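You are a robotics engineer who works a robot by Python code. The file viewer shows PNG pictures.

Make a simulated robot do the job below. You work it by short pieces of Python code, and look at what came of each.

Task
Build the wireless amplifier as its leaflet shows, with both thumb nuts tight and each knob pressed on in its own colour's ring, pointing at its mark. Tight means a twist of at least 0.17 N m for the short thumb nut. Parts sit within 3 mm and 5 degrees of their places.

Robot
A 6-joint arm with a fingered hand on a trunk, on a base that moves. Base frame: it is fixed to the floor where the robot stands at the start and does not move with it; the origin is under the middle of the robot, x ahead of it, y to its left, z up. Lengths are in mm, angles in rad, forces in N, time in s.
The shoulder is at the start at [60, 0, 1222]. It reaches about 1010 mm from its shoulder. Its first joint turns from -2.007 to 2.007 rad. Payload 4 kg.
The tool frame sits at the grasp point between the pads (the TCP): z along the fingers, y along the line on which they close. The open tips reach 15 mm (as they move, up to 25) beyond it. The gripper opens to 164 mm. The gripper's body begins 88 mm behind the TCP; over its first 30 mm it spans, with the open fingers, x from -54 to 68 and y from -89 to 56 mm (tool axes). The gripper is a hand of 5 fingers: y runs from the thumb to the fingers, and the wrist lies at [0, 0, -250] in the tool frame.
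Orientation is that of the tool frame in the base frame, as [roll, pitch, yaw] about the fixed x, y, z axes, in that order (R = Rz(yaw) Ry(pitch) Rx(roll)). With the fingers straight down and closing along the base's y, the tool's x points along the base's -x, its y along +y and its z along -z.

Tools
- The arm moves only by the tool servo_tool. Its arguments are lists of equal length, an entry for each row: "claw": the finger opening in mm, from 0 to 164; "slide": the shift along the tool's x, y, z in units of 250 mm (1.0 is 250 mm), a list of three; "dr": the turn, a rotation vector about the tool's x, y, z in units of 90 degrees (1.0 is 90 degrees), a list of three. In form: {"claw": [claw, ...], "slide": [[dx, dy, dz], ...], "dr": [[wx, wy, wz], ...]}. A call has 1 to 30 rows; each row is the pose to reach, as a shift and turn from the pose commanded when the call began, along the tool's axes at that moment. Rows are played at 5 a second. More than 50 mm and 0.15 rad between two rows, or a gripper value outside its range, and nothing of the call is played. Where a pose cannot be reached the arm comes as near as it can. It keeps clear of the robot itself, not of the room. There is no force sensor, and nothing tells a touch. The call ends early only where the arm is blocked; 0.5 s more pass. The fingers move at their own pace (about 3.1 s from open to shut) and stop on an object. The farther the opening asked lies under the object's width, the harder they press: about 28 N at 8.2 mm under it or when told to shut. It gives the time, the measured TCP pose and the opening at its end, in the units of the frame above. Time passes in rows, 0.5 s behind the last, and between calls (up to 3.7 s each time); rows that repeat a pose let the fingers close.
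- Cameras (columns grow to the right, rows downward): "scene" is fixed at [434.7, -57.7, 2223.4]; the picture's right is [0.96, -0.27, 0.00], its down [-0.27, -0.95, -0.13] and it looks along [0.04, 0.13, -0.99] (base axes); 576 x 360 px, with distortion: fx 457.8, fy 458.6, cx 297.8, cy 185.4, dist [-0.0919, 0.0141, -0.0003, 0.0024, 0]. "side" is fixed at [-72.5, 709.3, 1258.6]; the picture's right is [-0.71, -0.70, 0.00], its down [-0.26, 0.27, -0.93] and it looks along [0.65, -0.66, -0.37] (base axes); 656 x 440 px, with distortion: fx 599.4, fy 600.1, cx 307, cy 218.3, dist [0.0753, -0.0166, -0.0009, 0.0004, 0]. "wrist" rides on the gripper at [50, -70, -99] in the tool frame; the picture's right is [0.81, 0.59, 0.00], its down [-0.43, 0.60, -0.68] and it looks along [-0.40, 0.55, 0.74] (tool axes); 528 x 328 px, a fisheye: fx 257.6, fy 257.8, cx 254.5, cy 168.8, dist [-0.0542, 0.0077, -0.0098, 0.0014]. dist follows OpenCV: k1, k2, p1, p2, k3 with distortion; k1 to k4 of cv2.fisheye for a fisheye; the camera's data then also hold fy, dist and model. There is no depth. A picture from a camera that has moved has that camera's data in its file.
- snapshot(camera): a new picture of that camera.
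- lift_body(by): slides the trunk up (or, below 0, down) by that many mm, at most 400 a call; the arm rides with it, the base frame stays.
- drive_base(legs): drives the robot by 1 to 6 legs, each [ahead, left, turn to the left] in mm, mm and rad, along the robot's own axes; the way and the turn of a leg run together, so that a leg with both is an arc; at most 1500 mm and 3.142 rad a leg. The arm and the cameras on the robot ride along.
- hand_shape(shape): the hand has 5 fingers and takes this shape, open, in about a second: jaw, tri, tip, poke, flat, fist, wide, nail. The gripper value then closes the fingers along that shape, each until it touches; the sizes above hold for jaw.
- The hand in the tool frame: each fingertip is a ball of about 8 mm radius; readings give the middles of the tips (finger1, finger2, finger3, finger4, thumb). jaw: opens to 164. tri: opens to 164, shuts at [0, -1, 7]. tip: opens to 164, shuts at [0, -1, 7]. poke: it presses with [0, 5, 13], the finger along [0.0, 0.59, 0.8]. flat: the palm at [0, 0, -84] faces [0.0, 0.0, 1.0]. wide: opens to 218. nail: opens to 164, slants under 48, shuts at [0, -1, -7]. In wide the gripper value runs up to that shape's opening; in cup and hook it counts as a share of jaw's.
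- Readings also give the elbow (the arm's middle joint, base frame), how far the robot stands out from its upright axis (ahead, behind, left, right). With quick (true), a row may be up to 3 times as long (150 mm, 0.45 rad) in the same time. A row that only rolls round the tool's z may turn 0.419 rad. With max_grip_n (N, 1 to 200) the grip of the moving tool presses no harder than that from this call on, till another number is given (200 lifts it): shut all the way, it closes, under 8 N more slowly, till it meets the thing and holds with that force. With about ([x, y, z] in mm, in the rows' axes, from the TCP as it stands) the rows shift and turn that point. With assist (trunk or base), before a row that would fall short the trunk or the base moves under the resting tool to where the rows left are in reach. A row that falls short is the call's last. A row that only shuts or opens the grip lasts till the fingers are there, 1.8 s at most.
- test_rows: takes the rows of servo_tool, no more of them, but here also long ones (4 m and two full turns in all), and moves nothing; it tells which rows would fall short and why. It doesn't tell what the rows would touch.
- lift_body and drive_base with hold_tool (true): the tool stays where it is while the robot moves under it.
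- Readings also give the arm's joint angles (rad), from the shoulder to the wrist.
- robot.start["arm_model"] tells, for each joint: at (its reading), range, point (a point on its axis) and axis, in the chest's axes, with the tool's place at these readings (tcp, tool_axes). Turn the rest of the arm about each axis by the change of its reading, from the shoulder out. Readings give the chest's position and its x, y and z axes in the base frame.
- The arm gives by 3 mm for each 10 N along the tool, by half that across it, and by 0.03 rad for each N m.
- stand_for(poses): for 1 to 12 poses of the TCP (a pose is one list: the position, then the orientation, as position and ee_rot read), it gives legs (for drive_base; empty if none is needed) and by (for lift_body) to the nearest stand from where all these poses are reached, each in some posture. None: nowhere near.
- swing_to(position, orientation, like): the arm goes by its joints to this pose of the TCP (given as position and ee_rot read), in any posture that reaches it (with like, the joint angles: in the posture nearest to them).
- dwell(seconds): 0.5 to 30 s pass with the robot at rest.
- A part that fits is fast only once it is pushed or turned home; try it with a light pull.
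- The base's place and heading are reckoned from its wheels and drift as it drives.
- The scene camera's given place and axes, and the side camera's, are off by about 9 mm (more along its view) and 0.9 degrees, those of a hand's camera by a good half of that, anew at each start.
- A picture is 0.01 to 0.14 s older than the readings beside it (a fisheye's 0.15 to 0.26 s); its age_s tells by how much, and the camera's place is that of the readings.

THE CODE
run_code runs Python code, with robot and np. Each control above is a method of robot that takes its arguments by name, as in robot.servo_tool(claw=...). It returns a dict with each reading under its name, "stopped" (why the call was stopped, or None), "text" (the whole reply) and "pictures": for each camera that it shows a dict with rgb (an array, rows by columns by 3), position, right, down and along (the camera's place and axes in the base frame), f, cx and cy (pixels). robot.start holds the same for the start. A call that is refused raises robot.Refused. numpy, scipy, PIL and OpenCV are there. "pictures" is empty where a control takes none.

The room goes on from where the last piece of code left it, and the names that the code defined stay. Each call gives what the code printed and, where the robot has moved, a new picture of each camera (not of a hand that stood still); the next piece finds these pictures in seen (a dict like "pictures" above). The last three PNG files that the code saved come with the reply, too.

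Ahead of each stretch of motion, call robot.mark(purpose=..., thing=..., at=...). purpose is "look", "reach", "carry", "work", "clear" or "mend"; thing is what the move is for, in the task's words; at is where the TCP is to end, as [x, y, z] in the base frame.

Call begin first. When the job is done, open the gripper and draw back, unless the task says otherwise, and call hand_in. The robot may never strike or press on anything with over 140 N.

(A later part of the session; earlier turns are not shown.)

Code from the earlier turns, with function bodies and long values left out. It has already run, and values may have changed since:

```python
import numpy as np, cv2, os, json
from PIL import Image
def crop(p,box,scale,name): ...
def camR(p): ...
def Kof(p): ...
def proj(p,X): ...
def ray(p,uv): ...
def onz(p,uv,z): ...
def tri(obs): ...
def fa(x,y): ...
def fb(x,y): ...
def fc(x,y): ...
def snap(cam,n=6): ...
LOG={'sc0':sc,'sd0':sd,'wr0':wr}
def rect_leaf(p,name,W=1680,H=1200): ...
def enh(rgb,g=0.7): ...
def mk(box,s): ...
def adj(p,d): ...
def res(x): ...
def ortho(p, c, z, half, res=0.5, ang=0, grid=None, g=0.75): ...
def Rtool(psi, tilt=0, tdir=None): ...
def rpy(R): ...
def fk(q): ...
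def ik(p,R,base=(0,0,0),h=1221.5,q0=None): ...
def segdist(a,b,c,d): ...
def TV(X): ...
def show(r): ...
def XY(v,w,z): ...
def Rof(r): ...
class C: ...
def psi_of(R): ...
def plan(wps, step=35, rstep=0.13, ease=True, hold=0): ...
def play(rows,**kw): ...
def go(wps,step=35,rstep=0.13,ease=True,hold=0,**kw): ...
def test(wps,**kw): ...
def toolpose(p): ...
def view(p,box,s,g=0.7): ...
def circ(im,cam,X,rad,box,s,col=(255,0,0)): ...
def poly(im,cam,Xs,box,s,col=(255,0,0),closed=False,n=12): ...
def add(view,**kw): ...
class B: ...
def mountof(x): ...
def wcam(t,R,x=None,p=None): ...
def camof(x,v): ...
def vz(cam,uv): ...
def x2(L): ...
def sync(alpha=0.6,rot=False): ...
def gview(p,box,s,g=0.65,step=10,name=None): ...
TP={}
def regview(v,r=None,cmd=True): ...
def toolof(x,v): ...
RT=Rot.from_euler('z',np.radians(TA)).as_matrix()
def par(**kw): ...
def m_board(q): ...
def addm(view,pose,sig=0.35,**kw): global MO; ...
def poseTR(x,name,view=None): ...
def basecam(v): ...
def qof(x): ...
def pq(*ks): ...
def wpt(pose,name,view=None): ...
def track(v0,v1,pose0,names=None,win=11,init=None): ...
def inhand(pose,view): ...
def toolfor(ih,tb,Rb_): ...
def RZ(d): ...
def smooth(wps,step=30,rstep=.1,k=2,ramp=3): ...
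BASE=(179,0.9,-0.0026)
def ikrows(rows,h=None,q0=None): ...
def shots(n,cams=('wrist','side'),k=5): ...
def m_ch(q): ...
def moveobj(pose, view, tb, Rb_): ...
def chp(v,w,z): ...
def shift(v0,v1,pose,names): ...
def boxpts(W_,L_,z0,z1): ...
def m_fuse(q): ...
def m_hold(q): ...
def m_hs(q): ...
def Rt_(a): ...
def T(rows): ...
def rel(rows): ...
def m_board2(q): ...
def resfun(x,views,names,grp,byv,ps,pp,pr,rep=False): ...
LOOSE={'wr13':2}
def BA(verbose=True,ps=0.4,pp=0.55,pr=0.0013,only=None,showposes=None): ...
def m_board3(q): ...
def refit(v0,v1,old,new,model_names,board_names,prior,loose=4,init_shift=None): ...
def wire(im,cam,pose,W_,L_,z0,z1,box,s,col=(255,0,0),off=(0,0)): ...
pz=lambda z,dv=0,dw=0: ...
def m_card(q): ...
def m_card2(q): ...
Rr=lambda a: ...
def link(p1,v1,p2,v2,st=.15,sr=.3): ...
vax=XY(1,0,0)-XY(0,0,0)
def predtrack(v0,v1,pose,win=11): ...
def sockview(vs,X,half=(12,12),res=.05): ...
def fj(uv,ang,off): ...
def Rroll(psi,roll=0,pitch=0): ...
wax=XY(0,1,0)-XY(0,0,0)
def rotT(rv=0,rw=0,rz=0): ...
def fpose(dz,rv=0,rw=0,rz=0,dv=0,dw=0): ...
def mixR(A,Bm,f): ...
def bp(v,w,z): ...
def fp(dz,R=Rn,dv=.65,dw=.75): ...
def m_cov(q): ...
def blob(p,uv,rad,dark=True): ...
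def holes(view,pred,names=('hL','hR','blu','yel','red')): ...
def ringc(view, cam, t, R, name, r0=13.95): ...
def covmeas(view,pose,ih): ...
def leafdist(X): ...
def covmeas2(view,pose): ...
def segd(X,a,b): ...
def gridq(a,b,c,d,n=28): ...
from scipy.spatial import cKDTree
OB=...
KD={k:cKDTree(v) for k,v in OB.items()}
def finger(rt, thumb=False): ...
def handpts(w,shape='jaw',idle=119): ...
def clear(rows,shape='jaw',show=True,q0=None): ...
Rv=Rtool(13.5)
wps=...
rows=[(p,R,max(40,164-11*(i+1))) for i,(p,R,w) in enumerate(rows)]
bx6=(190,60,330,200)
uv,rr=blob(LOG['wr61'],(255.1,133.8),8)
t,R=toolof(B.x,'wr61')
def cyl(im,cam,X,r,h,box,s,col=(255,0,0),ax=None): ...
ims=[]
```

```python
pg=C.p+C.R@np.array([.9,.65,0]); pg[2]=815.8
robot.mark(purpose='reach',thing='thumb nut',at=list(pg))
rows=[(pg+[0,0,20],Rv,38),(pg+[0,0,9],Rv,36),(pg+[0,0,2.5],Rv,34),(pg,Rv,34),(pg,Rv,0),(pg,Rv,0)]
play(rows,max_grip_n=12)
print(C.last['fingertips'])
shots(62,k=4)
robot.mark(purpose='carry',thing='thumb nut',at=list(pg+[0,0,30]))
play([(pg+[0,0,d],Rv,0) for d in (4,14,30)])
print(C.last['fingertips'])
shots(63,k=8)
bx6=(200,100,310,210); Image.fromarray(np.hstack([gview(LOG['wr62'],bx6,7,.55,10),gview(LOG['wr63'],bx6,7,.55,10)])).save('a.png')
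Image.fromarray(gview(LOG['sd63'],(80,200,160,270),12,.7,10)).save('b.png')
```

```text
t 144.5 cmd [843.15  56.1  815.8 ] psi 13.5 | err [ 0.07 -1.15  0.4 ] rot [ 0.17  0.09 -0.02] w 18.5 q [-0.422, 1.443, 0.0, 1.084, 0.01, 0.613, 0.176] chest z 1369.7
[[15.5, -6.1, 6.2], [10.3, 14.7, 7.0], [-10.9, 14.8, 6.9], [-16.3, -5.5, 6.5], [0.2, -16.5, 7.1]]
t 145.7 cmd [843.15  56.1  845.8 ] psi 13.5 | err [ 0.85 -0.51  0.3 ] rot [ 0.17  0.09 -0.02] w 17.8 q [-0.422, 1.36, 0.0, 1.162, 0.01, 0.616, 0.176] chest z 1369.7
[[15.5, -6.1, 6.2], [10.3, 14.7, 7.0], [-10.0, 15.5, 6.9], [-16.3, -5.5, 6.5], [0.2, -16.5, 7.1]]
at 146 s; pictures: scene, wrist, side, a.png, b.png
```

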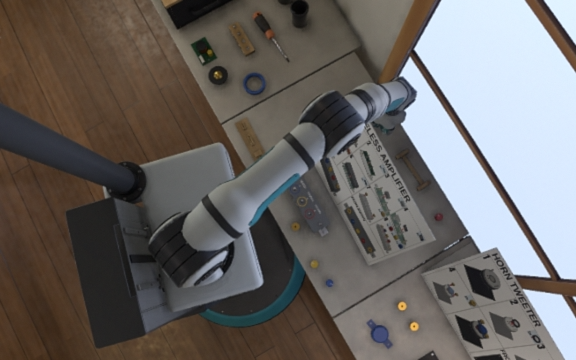

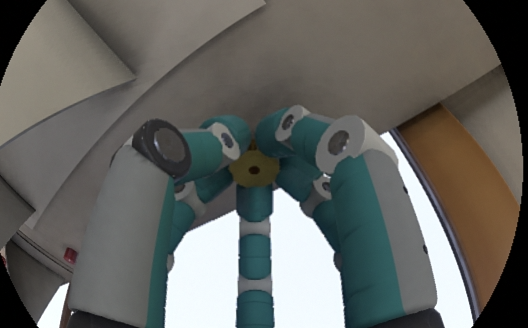

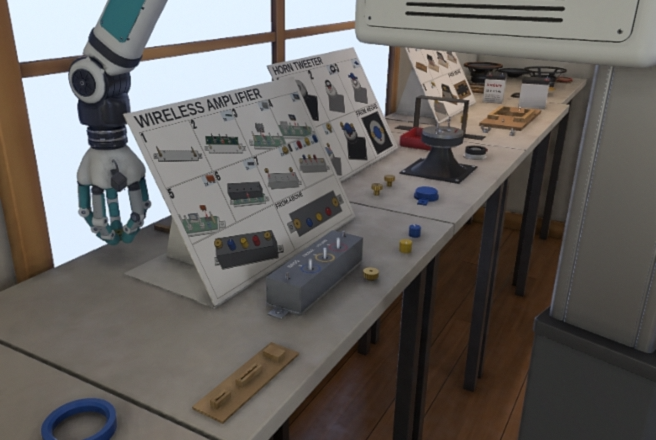

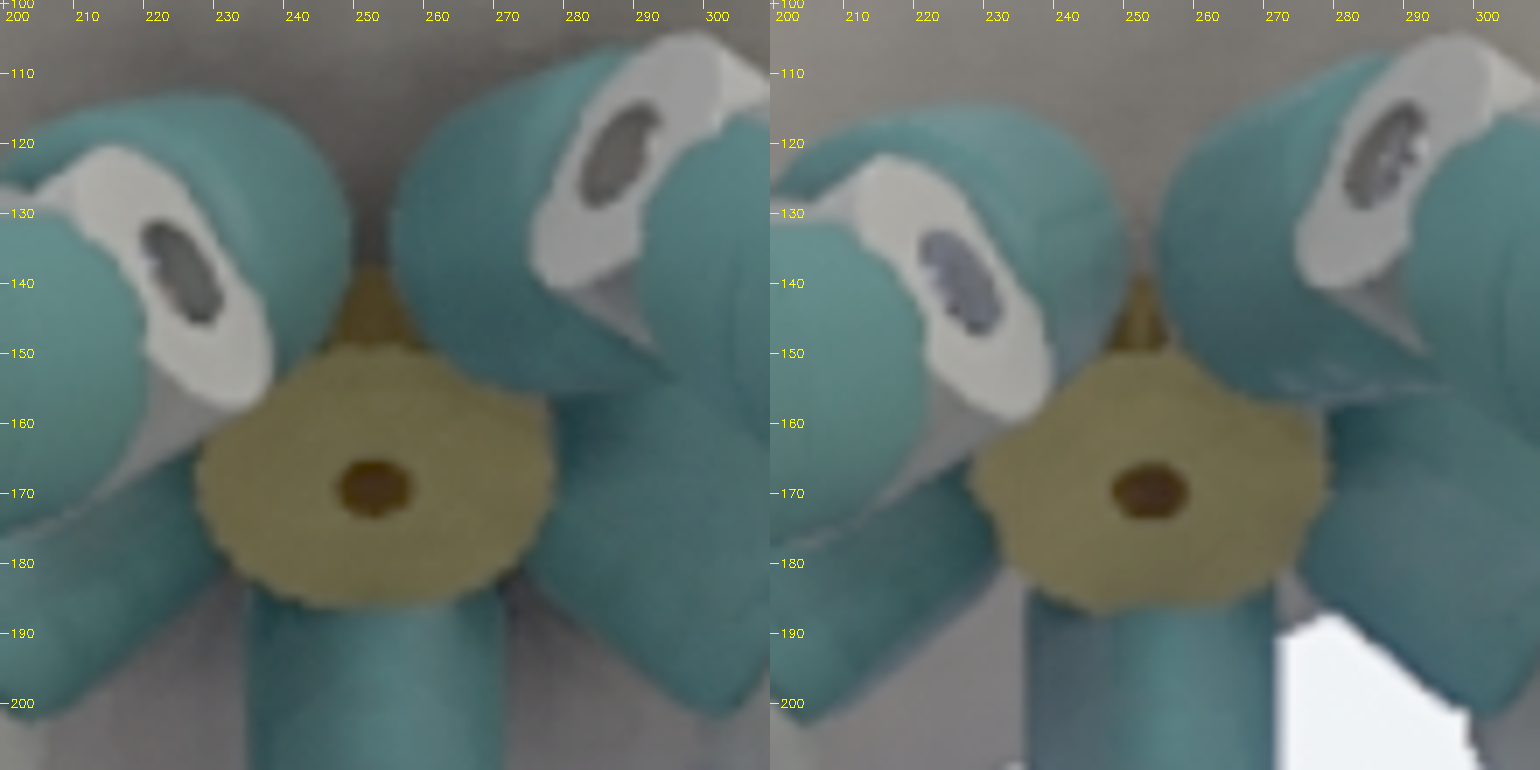

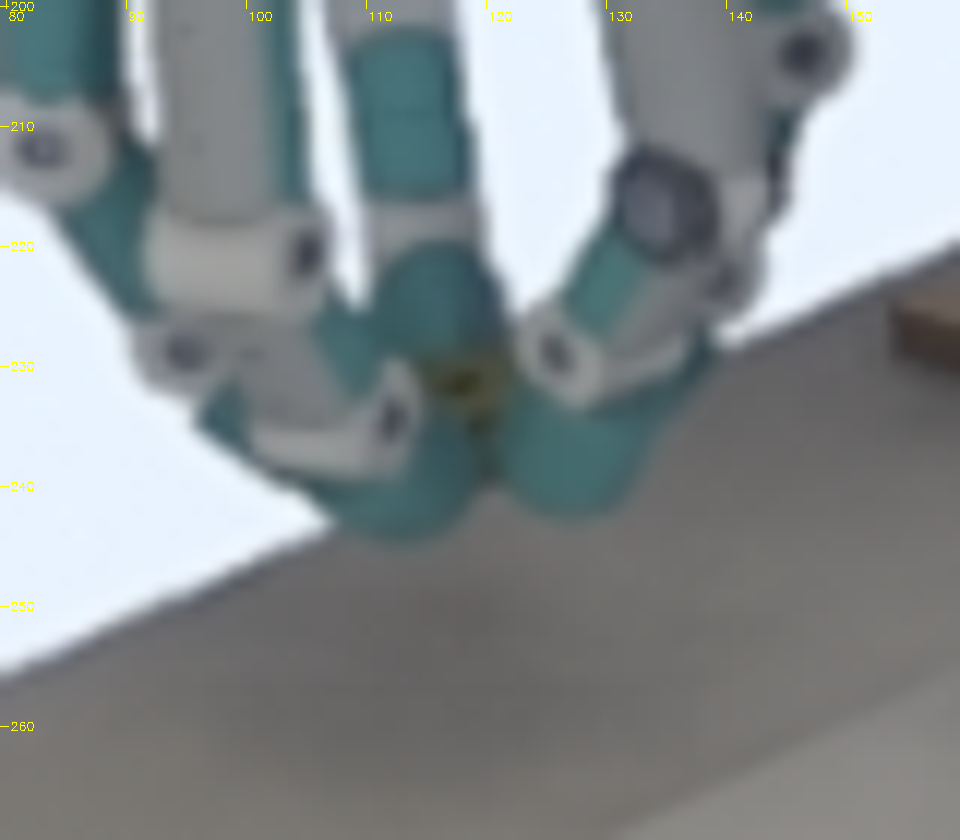

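```python
def inray(uv,z):
    tc=wcam(np.zeros(3),np.eye(3),p=LOG['wr63']); d=ray(tc,uv)[0]; o=tc['position']; return o+d*(z-o[2])/d[2]
u62=blob(LOG['wr62'],(253.1,169.5),9); u63=blob(LOG['wr63'],(253.9,169.9),9); print(u62,u63)
for z in(2,3,4,5): print(inray(u63[0],z).round(2))
sdn=snap('side',24); us=blob(sdn,(118,231.3),2.6)[0]; print(us)
X,e=tri([(wcam(*TP['wr63']),u63[0]),(B.cam['sd'],us)]); print(TV(X),e,TP['wr63'][1].T@(X-TP['wr63'][0]))
tc=wcam(np.zeros(3),np.eye(3),p=LOG['wr63']); ims=[]
for z in (2.5,4):
    im=gview(LOG['wr63'],bx6,7,.5,10); cyl(im,tc,inray(u63[0],z),12.35,-9,bx6,7); cyl(im,tc,inray(u63[0],z),2.6,0,bx6,7); ims.append(im)
Image.fromarray(np.hstack(ims)).save('a.png')
SL=wpt('ch','topL'); print(TV(SL))
psi0=200
wps=[(XY(838,70,866),Rv,0),(XY(820,130,876),Rtool(20),0),(XY(780,195,884),Rtool(36),0),(XY(690,232,892),Rtool(68),0),(XY(590,215,898),Rtool(108),0),(XY(530,140,900),Rtool(155),0),(XY(511,62,896),Rtool(psi0-2),0),(XY(510.2,53.9,884),Rtool(psi0),0)]
rows=smooth(wps,step=34,rstep=.14,k=2,ramp=2); print(len(rows)); clear(rows); print(T(rows[:30]))
```

```text
(array([253.01, 169.27]), np.float64(4.887061438698865)) (array([253.95, 169.78]), np.float64(4.844307749237673))
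[ 0.61 -0.31  2.  ]
[0.07 0.44 3.  ]
[-0.47  1.19  4.  ]
[-1.01  1.94  5.  ]
[117.86 231.52]
[[843.93  56.69 843.44]] [array([0.6, 0.1]), array([0.2, 0. ])] [0.45 0.4  2.65]
[[510.22  53.89 853.18]]
28
[841.  63. 854.] psi 13 w 8 rail 5 pt 92 q [-0.44  1.35  0.    1.17  0.    0.62  0.2 ]
[835.  79. 866.] psi 14 w 0 rail 11 pt 92 q [-0.46  1.32  0.    1.2   0.    0.62  0.21]
[826. 109. 873.] psi 18 w 0 post 20 pt 77 q [-0.51  1.3   0.    1.22  0.    0.62  0.2 ]
[814. 140. 877.] psi 22 w 0 post 24 pt 78 q [-0.57  1.28 -0.    1.25  0.    0.62  0.17]
[797. 168. 881.] psi 29 w 0 leaf 33 pt 91 q [-0.62  1.26  0.    1.29  0.    0.6   0.11]
[778. 192. 884.] psi 36 w 0 leaf 40 pt 83 q [-0.67  1.23  0.    1.33  0.    0.58  0.03]
[757. 204. 886.] psi 44 w 0 leaf 41 pt 83 q [-0.7   1.2   0.    1.39  0.    0.55 -0.07]
[735. 214. 888.] psi 52 w 0 leaf 43 pt 83 q [-0.73  1.17  0.    1.46  0.    0.51 -0.18]
[713. 223. 890.] psi 60 w 0 leaf 50 pt 83 q [-0.77  1.14 -0.    1.53  0.    0.47 -0.28]
[691. 230. 892.] psi 68 w 0 leaf 59 pt 83 q [-0.8   1.11  0.    1.59  0.    0.44 -0.39]
[671. 229. 893.] psi 76 w 0 leaf 62 pt 83 q [-0.82  1.09  0.    1.66  0.    0.4  -0.51]
[651. 225. 894.] psi 83 w 0 leaf 64 pt 69 q [-0.83  1.06 -0.    1.72  0.    0.36 -0.63]
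[632. 222. 896.] psi 91 w 0 leaf 66 pt 69 q [-0.85  1.03  0.    1.79  0.    0.32 -0.75]
[612. 219. 897.] psi 99 w 0 leaf 71 pt 69 q [-0.87  1.01  0.    1.85  0.    0.28 -0.87]
[594. 214. 898.] psi 107 w 0 leaf 75 pt 69 q [-0.88  0.99 -0.    1.91  0.    0.24 -0.99]
[581. 204. 898.] psi 115 w 0 leaf 74 pt 69 q [-0.88  0.98 -0.    1.96  0.    0.21 -1.13]
[571. 191. 899.] psi 123 w 0 leaf 72 pt 69 q [-0.87  0.96 -0.    2.01  0.    0.17 -1.28]
[561. 179. 899.] psi 131 w 0 leaf 72 pt 69 q [-0.86  0.95 -0.    2.05  0.    0.14 -1.42]
[551. 166. 899.] psi 139 w 0 leaf 73 pt 69 q [-0.85  0.94 -0.    2.1   0.    0.11 -1.57]
[541. 154. 900.] psi 146 w 0 leaf 76 pt 69 q [-0.84  0.93  0.    2.14  0.    0.07 -1.72]
[532. 141. 900.] psi 154 w 0 leaf 79 pt 69 q [-0.82  0.92 -0.    2.18  0.01  0.04 -1.88]
[527. 127. 899.] psi 162 w 0 leaf 79 pt 69 q [-0.8   0.92 -0.    2.21  0.03  0.01 -2.06]
[523. 113. 899.] psi 170 w 0 leaf 79 pt 69 q [-0.77  0.92 -0.    2.24 -0.02 -0.01 -2.18]
[520.  99. 898.] psi 178 w 0 leaf 79 pt 69 q [-0.74  0.92  0.    2.26 -0.01 -0.04 -2.36]
[516.  84. 897.] psi -174 w 0 leaf 80 pt 69 q [-0.7   0.92 -0.    2.29 -0.   -0.06 -2.54]
[513.  70. 896.] psi -166 w 0 leaf 81 pt 69 q [-0.66  0.92 -0.    2.31 -0.   -0.09 -2.71]
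[511.  60. 890.] psi -162 w 0 leaf 78 pt 88 q [-0.63  0.94 -0.    2.31 -0.   -0.11 -2.83]
[510.  54. 884.] psi -160 w 0 leaf 74 pt 88 q [-0.62  0.96 -0.    2.31 -0.   -0.13 -2.87]
every row is in reach
at 146 s; pictures: scene, wrist, side, a.png
```

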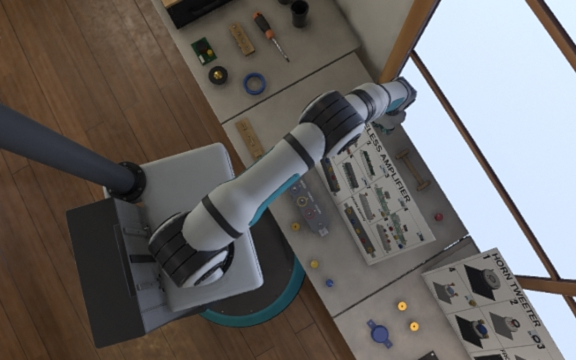

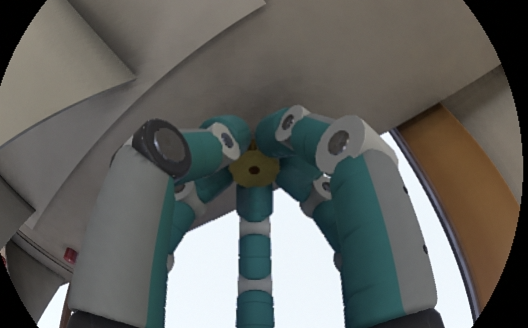

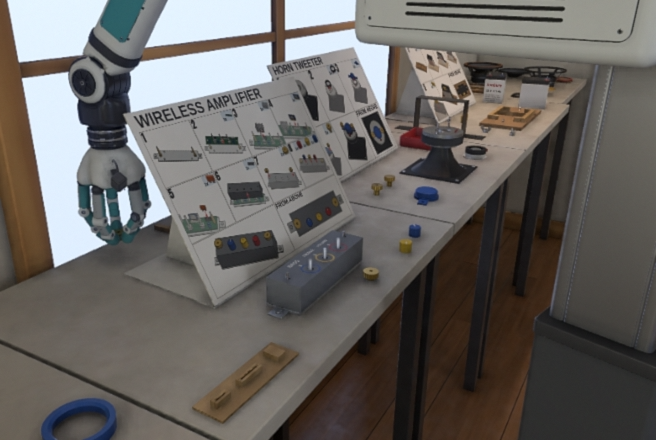

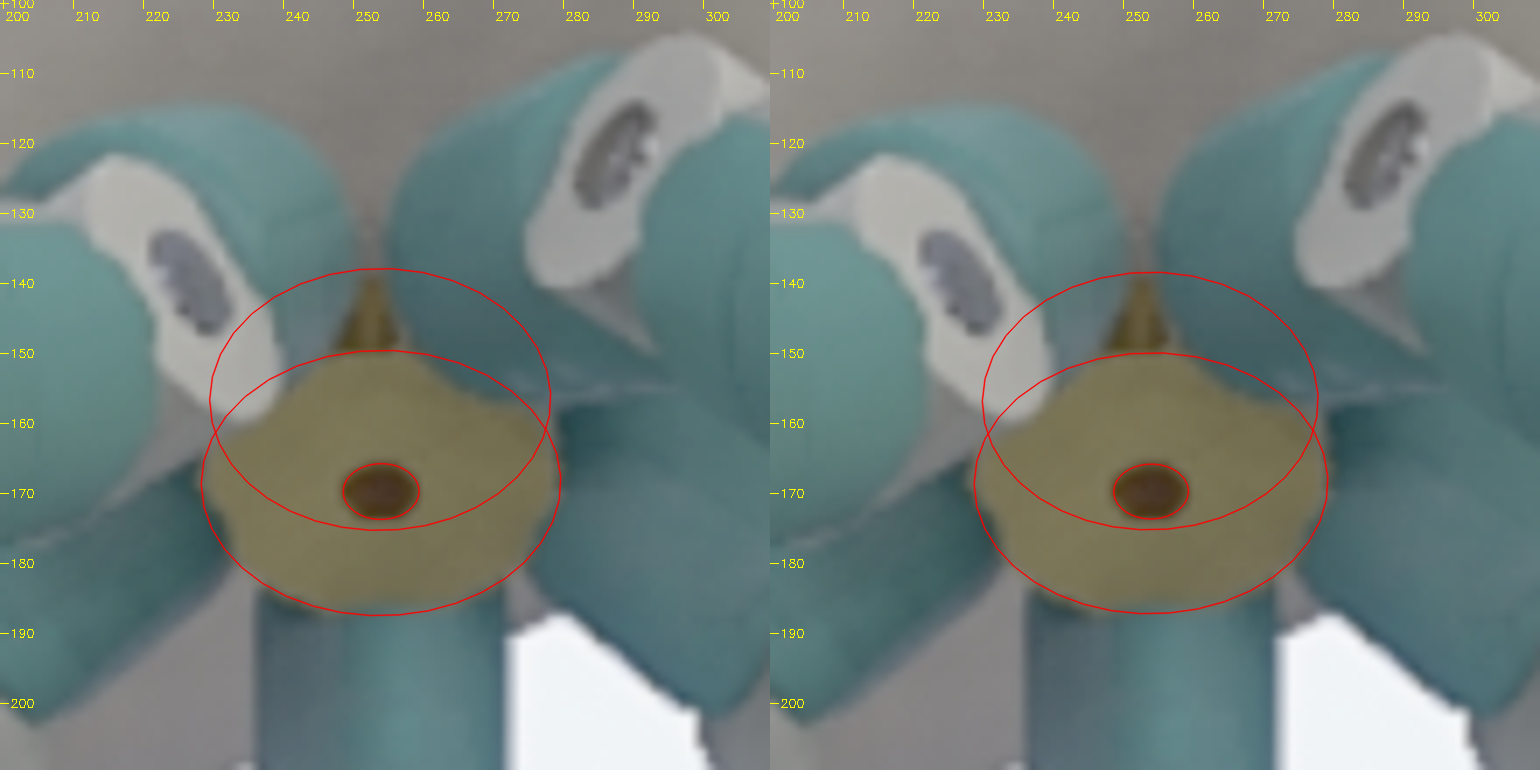

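```python
robot.mark(purpose='carry',thing='thumb nut',at=list(rows[-1][0]))
play(rows)
print(C.last['fingertips'])
shots(64,k=8)
covmeas2('wr64','cv4')
bx7=(190,70,320,210); im=gview(LOG['wr64'],bx7,7,.55,10); u=proj(wcam(*TP['wr64']),SL)[0]; print(u); cv2.drawMarker(im,tuple(((u-bx7[:2]+.5)*7).astype(int)),(255,0,0),0,8,1)
Image.fromarray(im).save('a.png')
Image.fromarray(gview(snap('side',20),(255,225,325,295),14,.7,10)).save('b.png')
```

```text
t 151.9 cmd [510.2  53.9 884. ] psi -160.0 | err [ 1.65 -0.53  1.  ] rot [-0.12  0.08 -0.13] w 17.7 q [-0.613, 0.955, 0.0, 2.311, -0.002, -0.124, -2.876] chest z 1369.5
[[15.7, -4.9, 5.0], [10.3, 14.7, 7.0], [-11.2, 15.2, 7.2], [-17.6, -5.4, 6.5], [0.2, -16.5, 7.1]]
blu [328.19 112.47] 13.85 0.06 30
yel [391.34  85.4 ] 13.85 0.05 55
red [443.07  64.43] 13.83 0.04 54
[252.49 136.38]
at 152 s; pictures: scene, wrist, side, a.png, b.png
```

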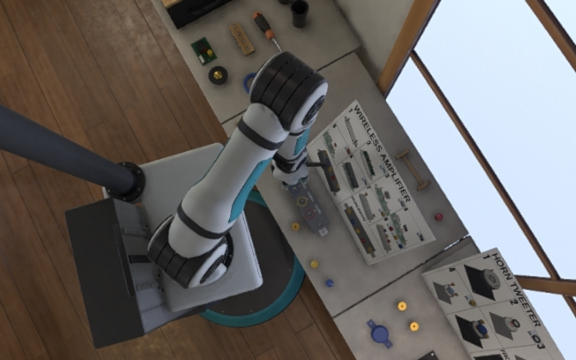

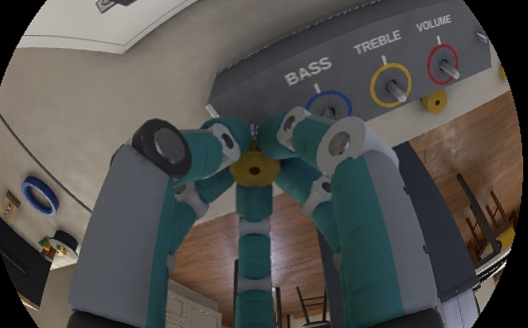

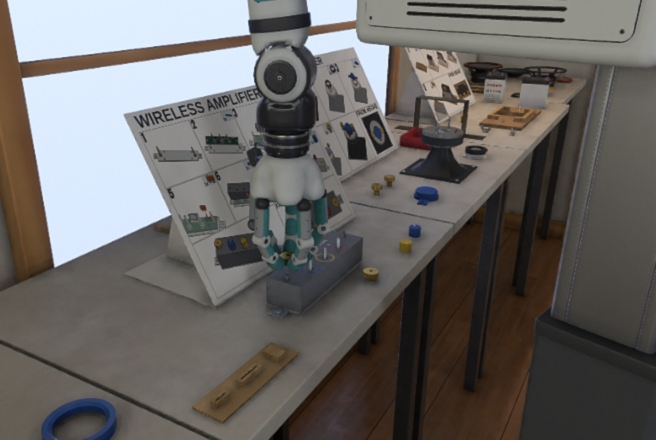

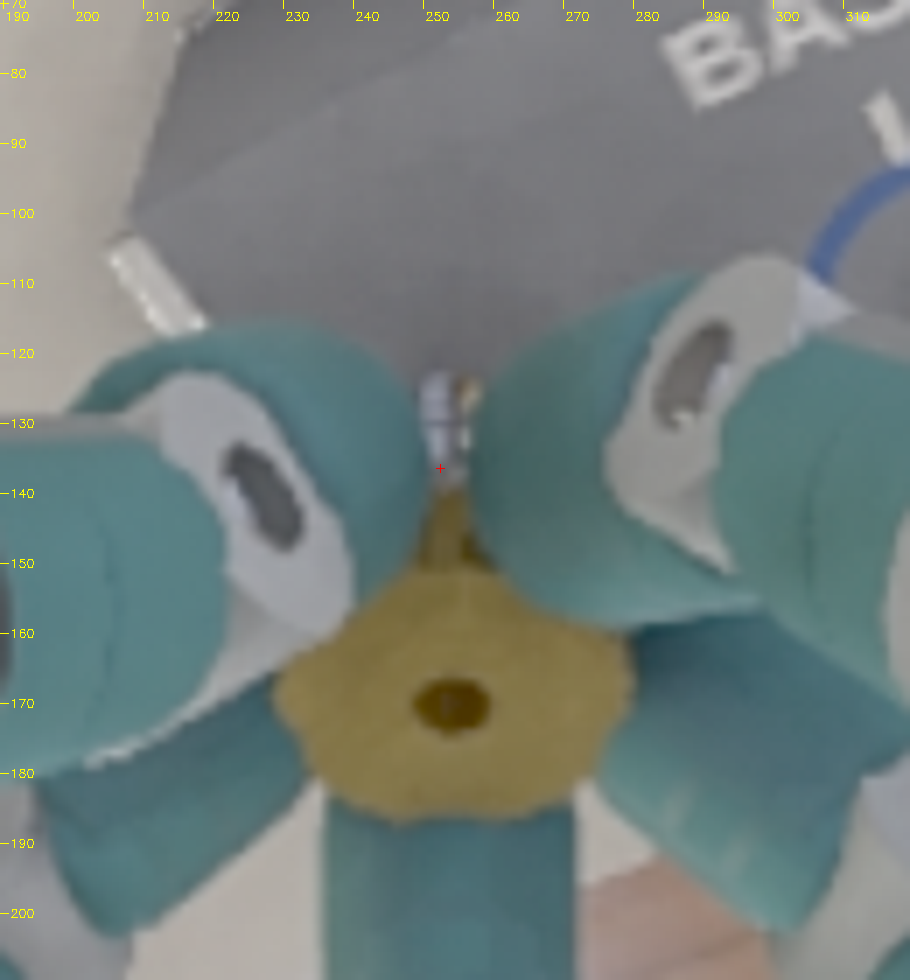

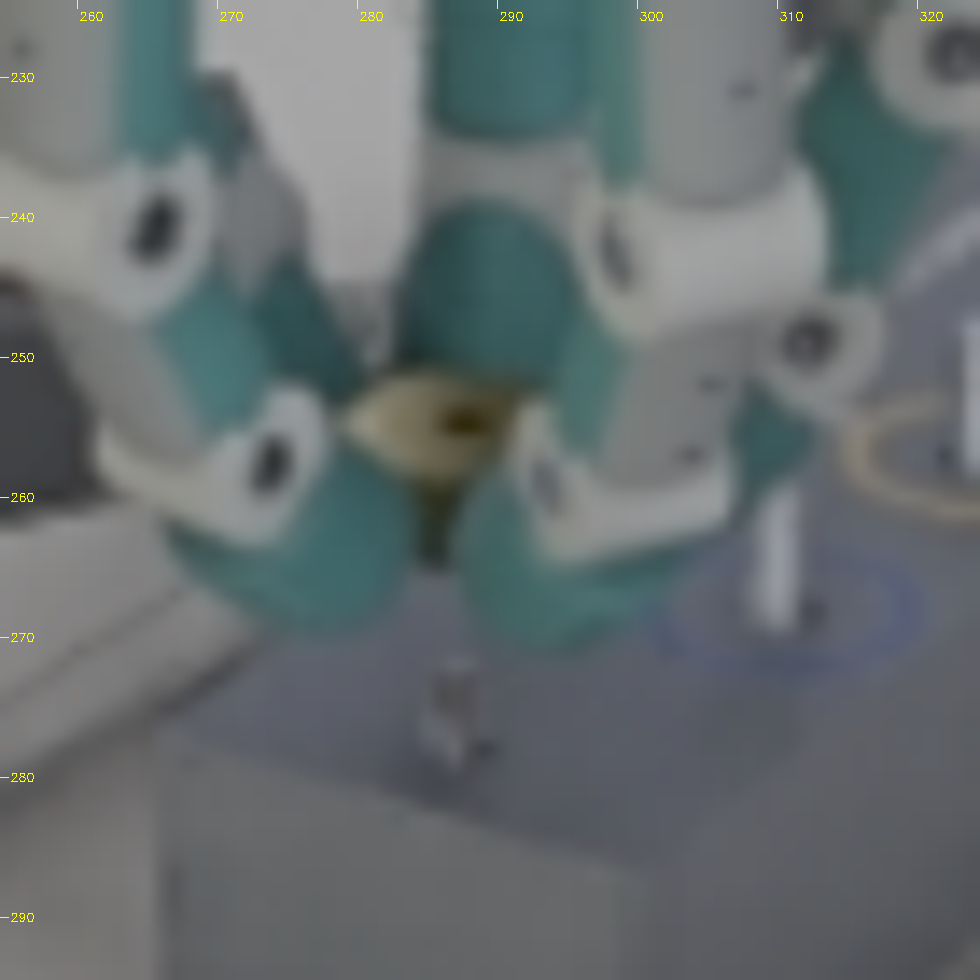

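```python
LOG['sd64']=snap('side',24)
u=blob(LOG['wr64'],(254.2,170.4),9)[0]; us=blob(LOG['sd64'],(287.4,254.7),2.8)[0]; print(u,us)
add('wr64',n1=u); add('sd',n1=us)
addm('wr64','cv4',.5,tBL=(208.0,100.0)); add('wr64',nutF=blob(LOG['wr64'],(435.5,102.5),5)[0])
BA(verbose=['wr64'],showposes=['cv4','ch'])
SL=wpt('ch','topL'); print('nut',TV(B.P['n1']),B.sg['Pn1'],'stud',TV(SL))
t,R=toolof(B.x,'wr64'); print('inhand',R.T@(B.P['n1']-t),'tcp',TV(t),TV(R[:,2]))
print(proj(B.cam['wr64'],B.P['n1'])-u,proj(B.cam['sd'],B.P['n1'])-us)
bb=(238,112,270,150); im=gview(LOG['wr64'],bb,22,.55,5); cyl(im,B.cam['wr64'],SL,2.3,9.7,bb,22)
b2=(275,262,300,285); im2=gview(LOG['sd64'],b2,36,.6,5); cyl(im2,B.cam['sd'],SL,2.3,9.7,b2,36); 
Image.fromarray(np.hstack([im[:828],im2[:828]])).save('a.png')
```

```text
[254.18 170.28] [288.52 254.22]
wr64 cv4 rms 0.23 {} d [-0.19 -0.3  -0.54] [ 0.02 -0.01  0.01]
mount [-0.5   2.09 10.79] [-0.17  0.37  0.16] +- [0.19 0.21 0.47] [0.05 0.04 0.07]
ch [510.21 -34.41 801.85   0.     0.    -0.02] +- [0.18 0.18 0.54 0.02 0.02 0.09]
cv4 [509.6  -35.28 843.69   0.05   0.    -0.02] +- [0.2  0.19 0.47 0.08 0.1  0.1 ]
nut [[509.8   52.78 881.3 ]] [0.52 0.32 0.64] stud [[510.25  53.89 853.17]]
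inhand [0.06 0.85 3.  ] tcp [[510.64  52.93 884.3 ]] [[-0. -0. -1.]]
[[0.17 0.08]] [[-0.9   0.19]]
at 152 s; pictures: a.png
```

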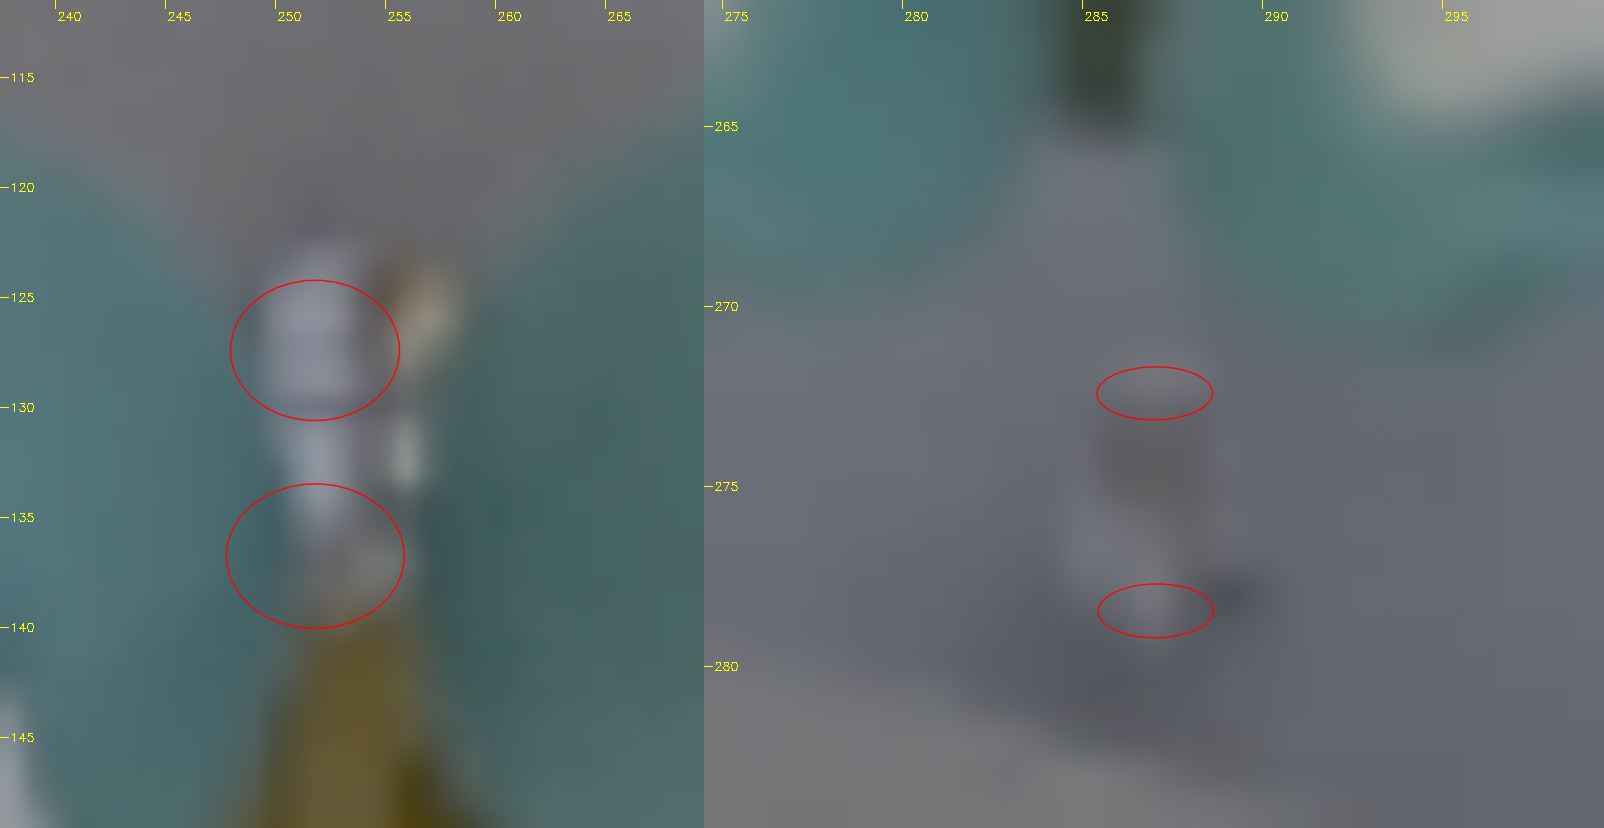

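```python
add('sd',n1=(287.45,254.7)); addm('wr64','ch',.6,topL=(252.6,136.8))
BA(verbose=['wr64'],showposes=['ch'])
SL=wpt('ch','topL'); print('nut',TV(B.P['n1']),'stud',TV(SL))
t,R=toolof(B.x,'wr64'); print('inhand',R.T@(B.P['n1']-t),'tcp',TV(t),TV(R[:,2]))
print(proj(B.cam['wr64'],B.P['n1'])-u,proj(B.cam['sd'],B.P['n1'])-[287.45,254.7])
print(np.mean(C.last['fingertips'],0))
```

```text
wr64 cv4 rms 0.25 {} d [-0.07 -0.15 -0.51] [ 0.01 -0.    0.  ]
wr64 ch rms 0.32 {} d [-0.07 -0.15 -0.51] [ 0.01 -0.    0.  ]
mount [-0.48  2.06 10.78] [-0.18  0.37  0.17] +- [0.19 0.21 0.47] [0.05 0.04 0.07]
ch [510.2  -34.41 801.88   0.     0.    -0.02] +- [0.18 0.18 0.54 0.02 0.02 0.09]
nut [[509.78  53.1  881.03]] stud [[510.23  53.89 853.19]]
inhand [-0.15  0.99  3.31] tcp [[510.79  53.05 884.34]] [[-0. -0. -1.]]
[[-0.01 -0.  ]] [[ 0.02 -0.01]]
[-0.52  0.62  6.56]
at 152 s; pictures: none, as the robot has not moved
```

```python
p=C.p+vax*.4+wax*.8
robot.mark(purpose='carry',thing='thumb nut',at=list(p+[0,0,-18]))
play([(p+[0,0,-d],C.R,0) for d in (5,11,14.5,16.5,18)])
print(C.last['fingertips'])
def nutlook(n,side=(287.2,264),prev=None,extra=True):
    shots(n,k=8); v='wr%d'%n; LOG['sd%d'%n]=snap('side',12)
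    covmeas2(v,'cv4'); LOOSE[v]=2
    BA(verbose=[v],showposes=[],only=[v])
    t,R=toolof(B.x,v); u=blob(LOG[v],(254.2,170.4),10)[0]
    print('tcp',TV(t),'psi %.2f'%psi_of(R),'tilt',TV(R[:,2]),'hole',u.round(2))
    return t,R,u
t,R,u=nutlook(65)
Image.fromarray(np.hstack([gview(LOG['wr64'],bx6,7,.55,10),gview(LOG['wr65'],bx6,7,.55,10)])).save('a.png')
Image.fromarray(np.hstack([gview(LOG['sd64'],(262,240,312,290),15,.7,10),gview(LOG['sd65'],(262,240,312,290),15,.7,10)])).save('b.png')
```

```text
t 153.3 cmd [510.6  54.7 866. ] psi -160.0 | err [ 0.94 -0.94  1.2 ] rot [-0.11 -0.05 -0.19] w 18.3 q [-0.62, 1.012, 0.0, 2.274, 0.002, -0.148, -2.873] chest z 1369.5
[[17.3, -5.1, 5.7], [11.4, 14.9, 6.4], [-10.8, 15.0, 6.0], [-16.4, -4.4, 6.0], [0.2, -16.5, 7.1]]
blu [339.43 127.49] 13.64 0.16 20
yel [407.75  98.35] 13.87 0.03 54
red [461.18  75.45] 13.86 0.05 54
wr65 cv4 rms 0.03 {} d [-0.15  0.61 -0.96] [ 0.03  0.   -0.03]
tcp [[510.74  54.83 866.24]] psi -160.21 tilt [[ 0. -0. -1.]] hole [254.5  169.41]
at 153 s; pictures: scene, wrist, side, a.png, b.png
```

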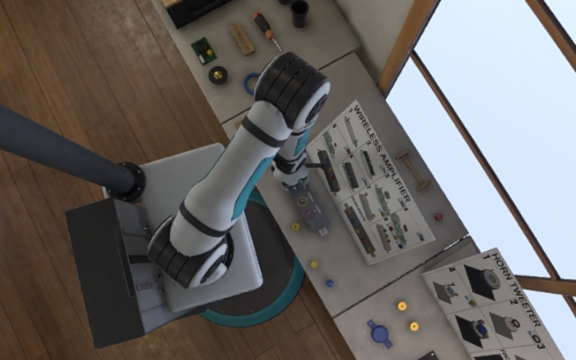

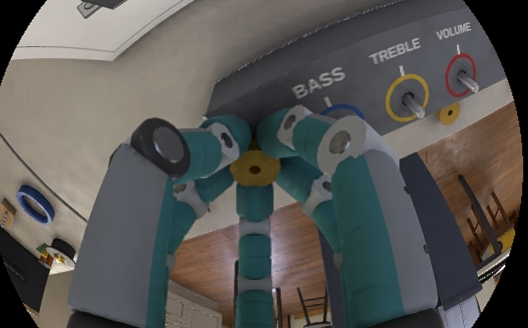

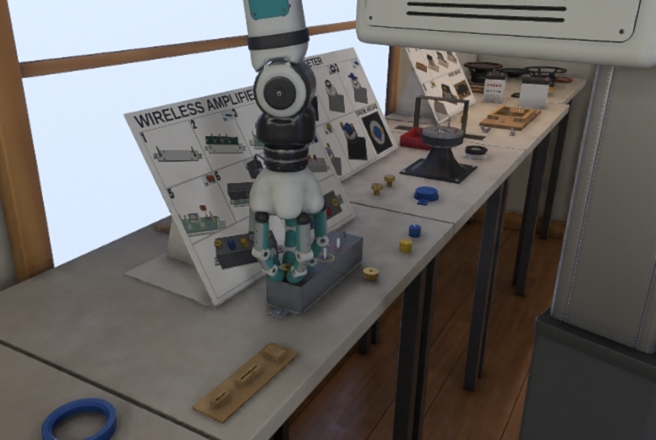

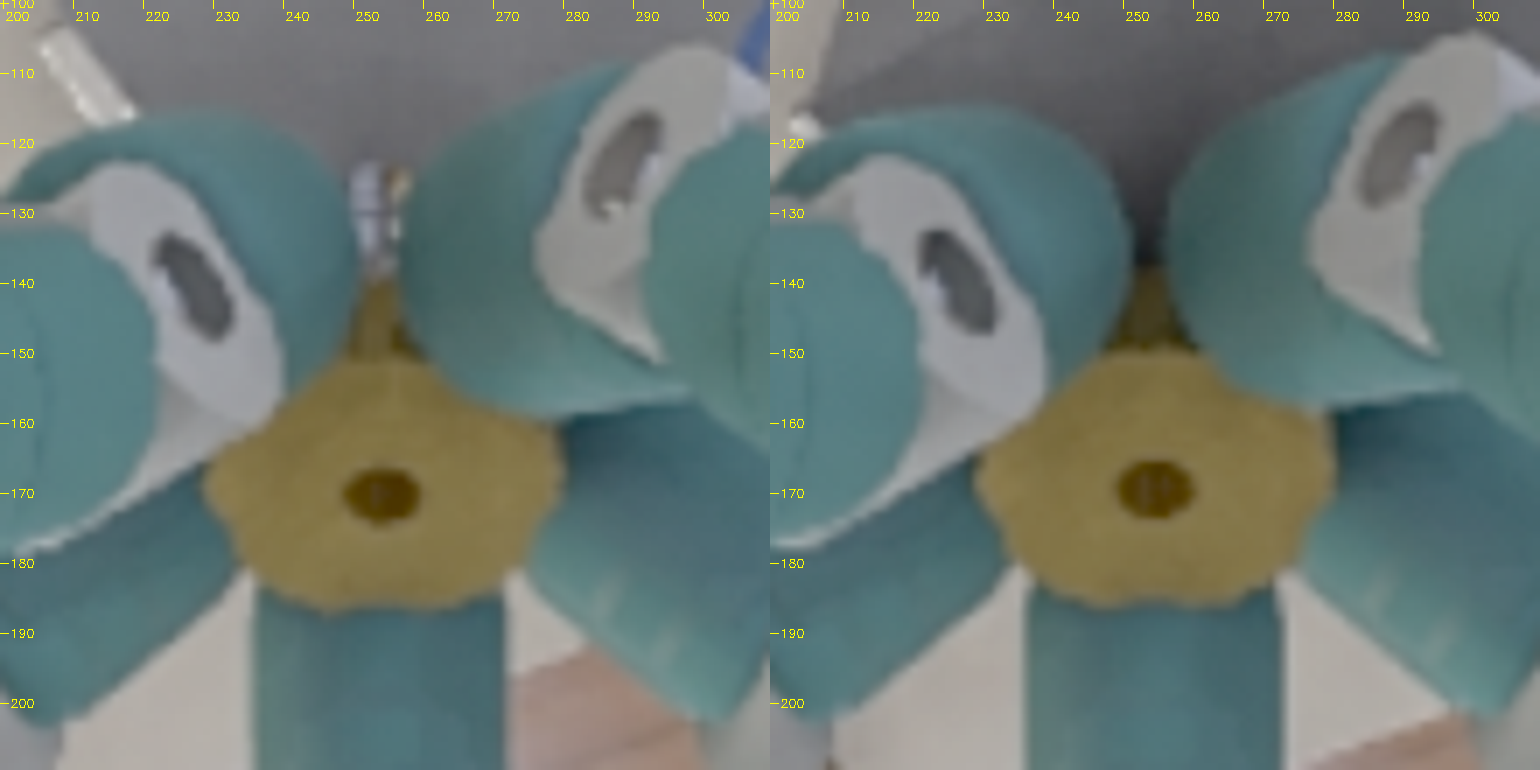

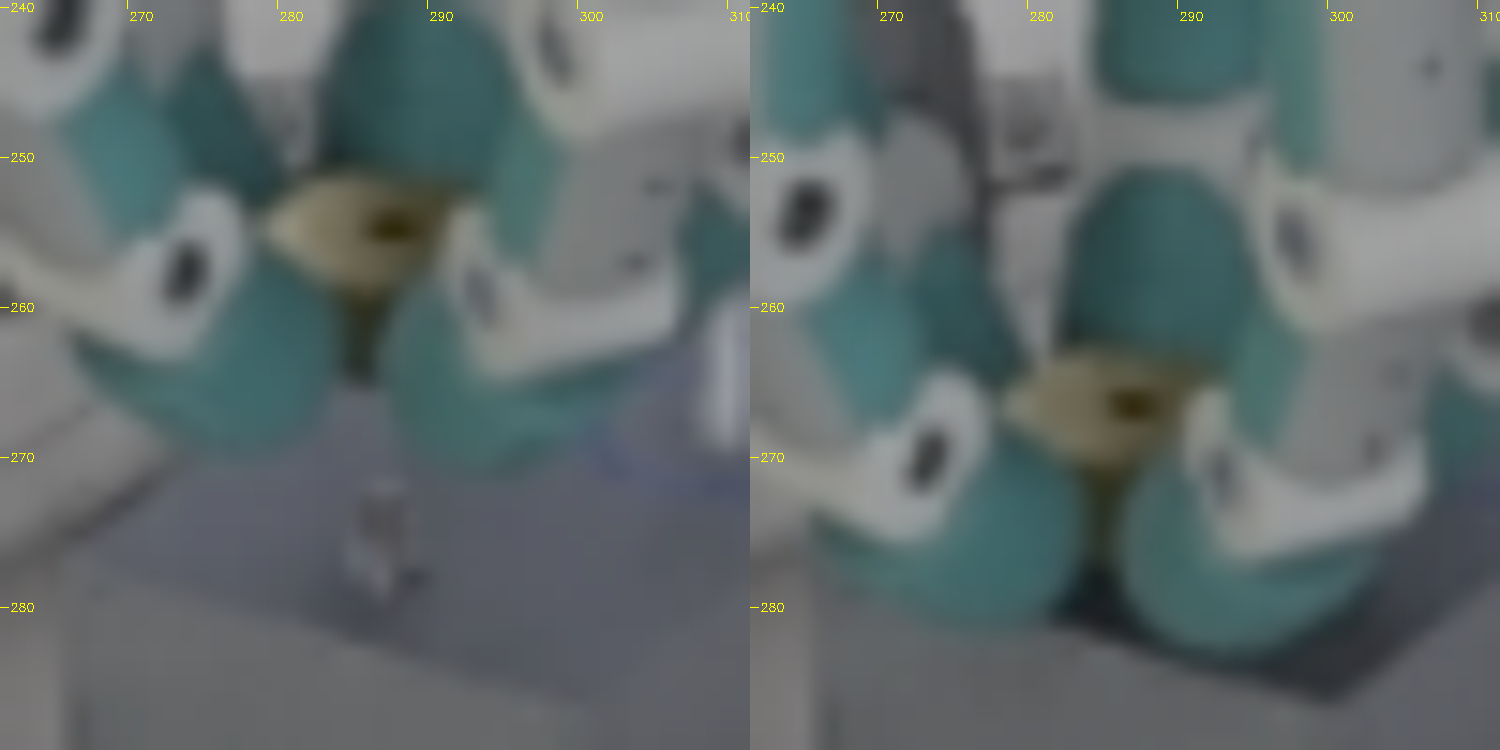

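```python
p=C.p+wax*-.3
play([(p+[0,0,-d],C.R,0) for d in (1.5,3)])
print(C.last['fingertips'])
t,R,u=nutlook(66)
Image.fromarray(np.hstack([gview(LOG['wr65'],bx6,7,.55,10),gview(LOG['wr66'],bx6,7,.55,10)])).save('a.png')
Image.fromarray(np.hstack([gview(LOG['sd65'],(262,240,312,290),15,.7,10),gview(LOG['sd66'],(262,240,312,290),15,.7,10)])).save('b.png')
```

```text
t 154.0 cmd [510.6  54.4 863. ] psi -160.0 | err [0.44 0.71 2.6 ] rot [-0.11 -0.05 -0.19] w 18.4 q [-0.62, 1.019, 0.0, 2.271, 0.005, -0.15, -2.875] chest z 1370.2
[[17.3, -5.1, 5.7], [11.4, 14.9, 6.4], [-10.8, 15.0, 6.0], [-16.4, -4.4, 6.0], [0.2, -16.5, 7.1]]
blu [340.99 129.01] 12.94 0.18 17
yel [409.4  100.53] 13.78 0.03 54
red [463.09  77.28] 13.79 0.05 54
wr66 cv4 rms 0.01 {} d [ 0.09  0.12 -0.4 ] [0.02 0.   0.  ]
tcp [[510.82  54.65 863.83]] psi -160.23 tilt [[ 0. -0. -1.]] hole [254.74 169.52]
at 154 s; pictures: scene, wrist, side, a.png, b.png
```

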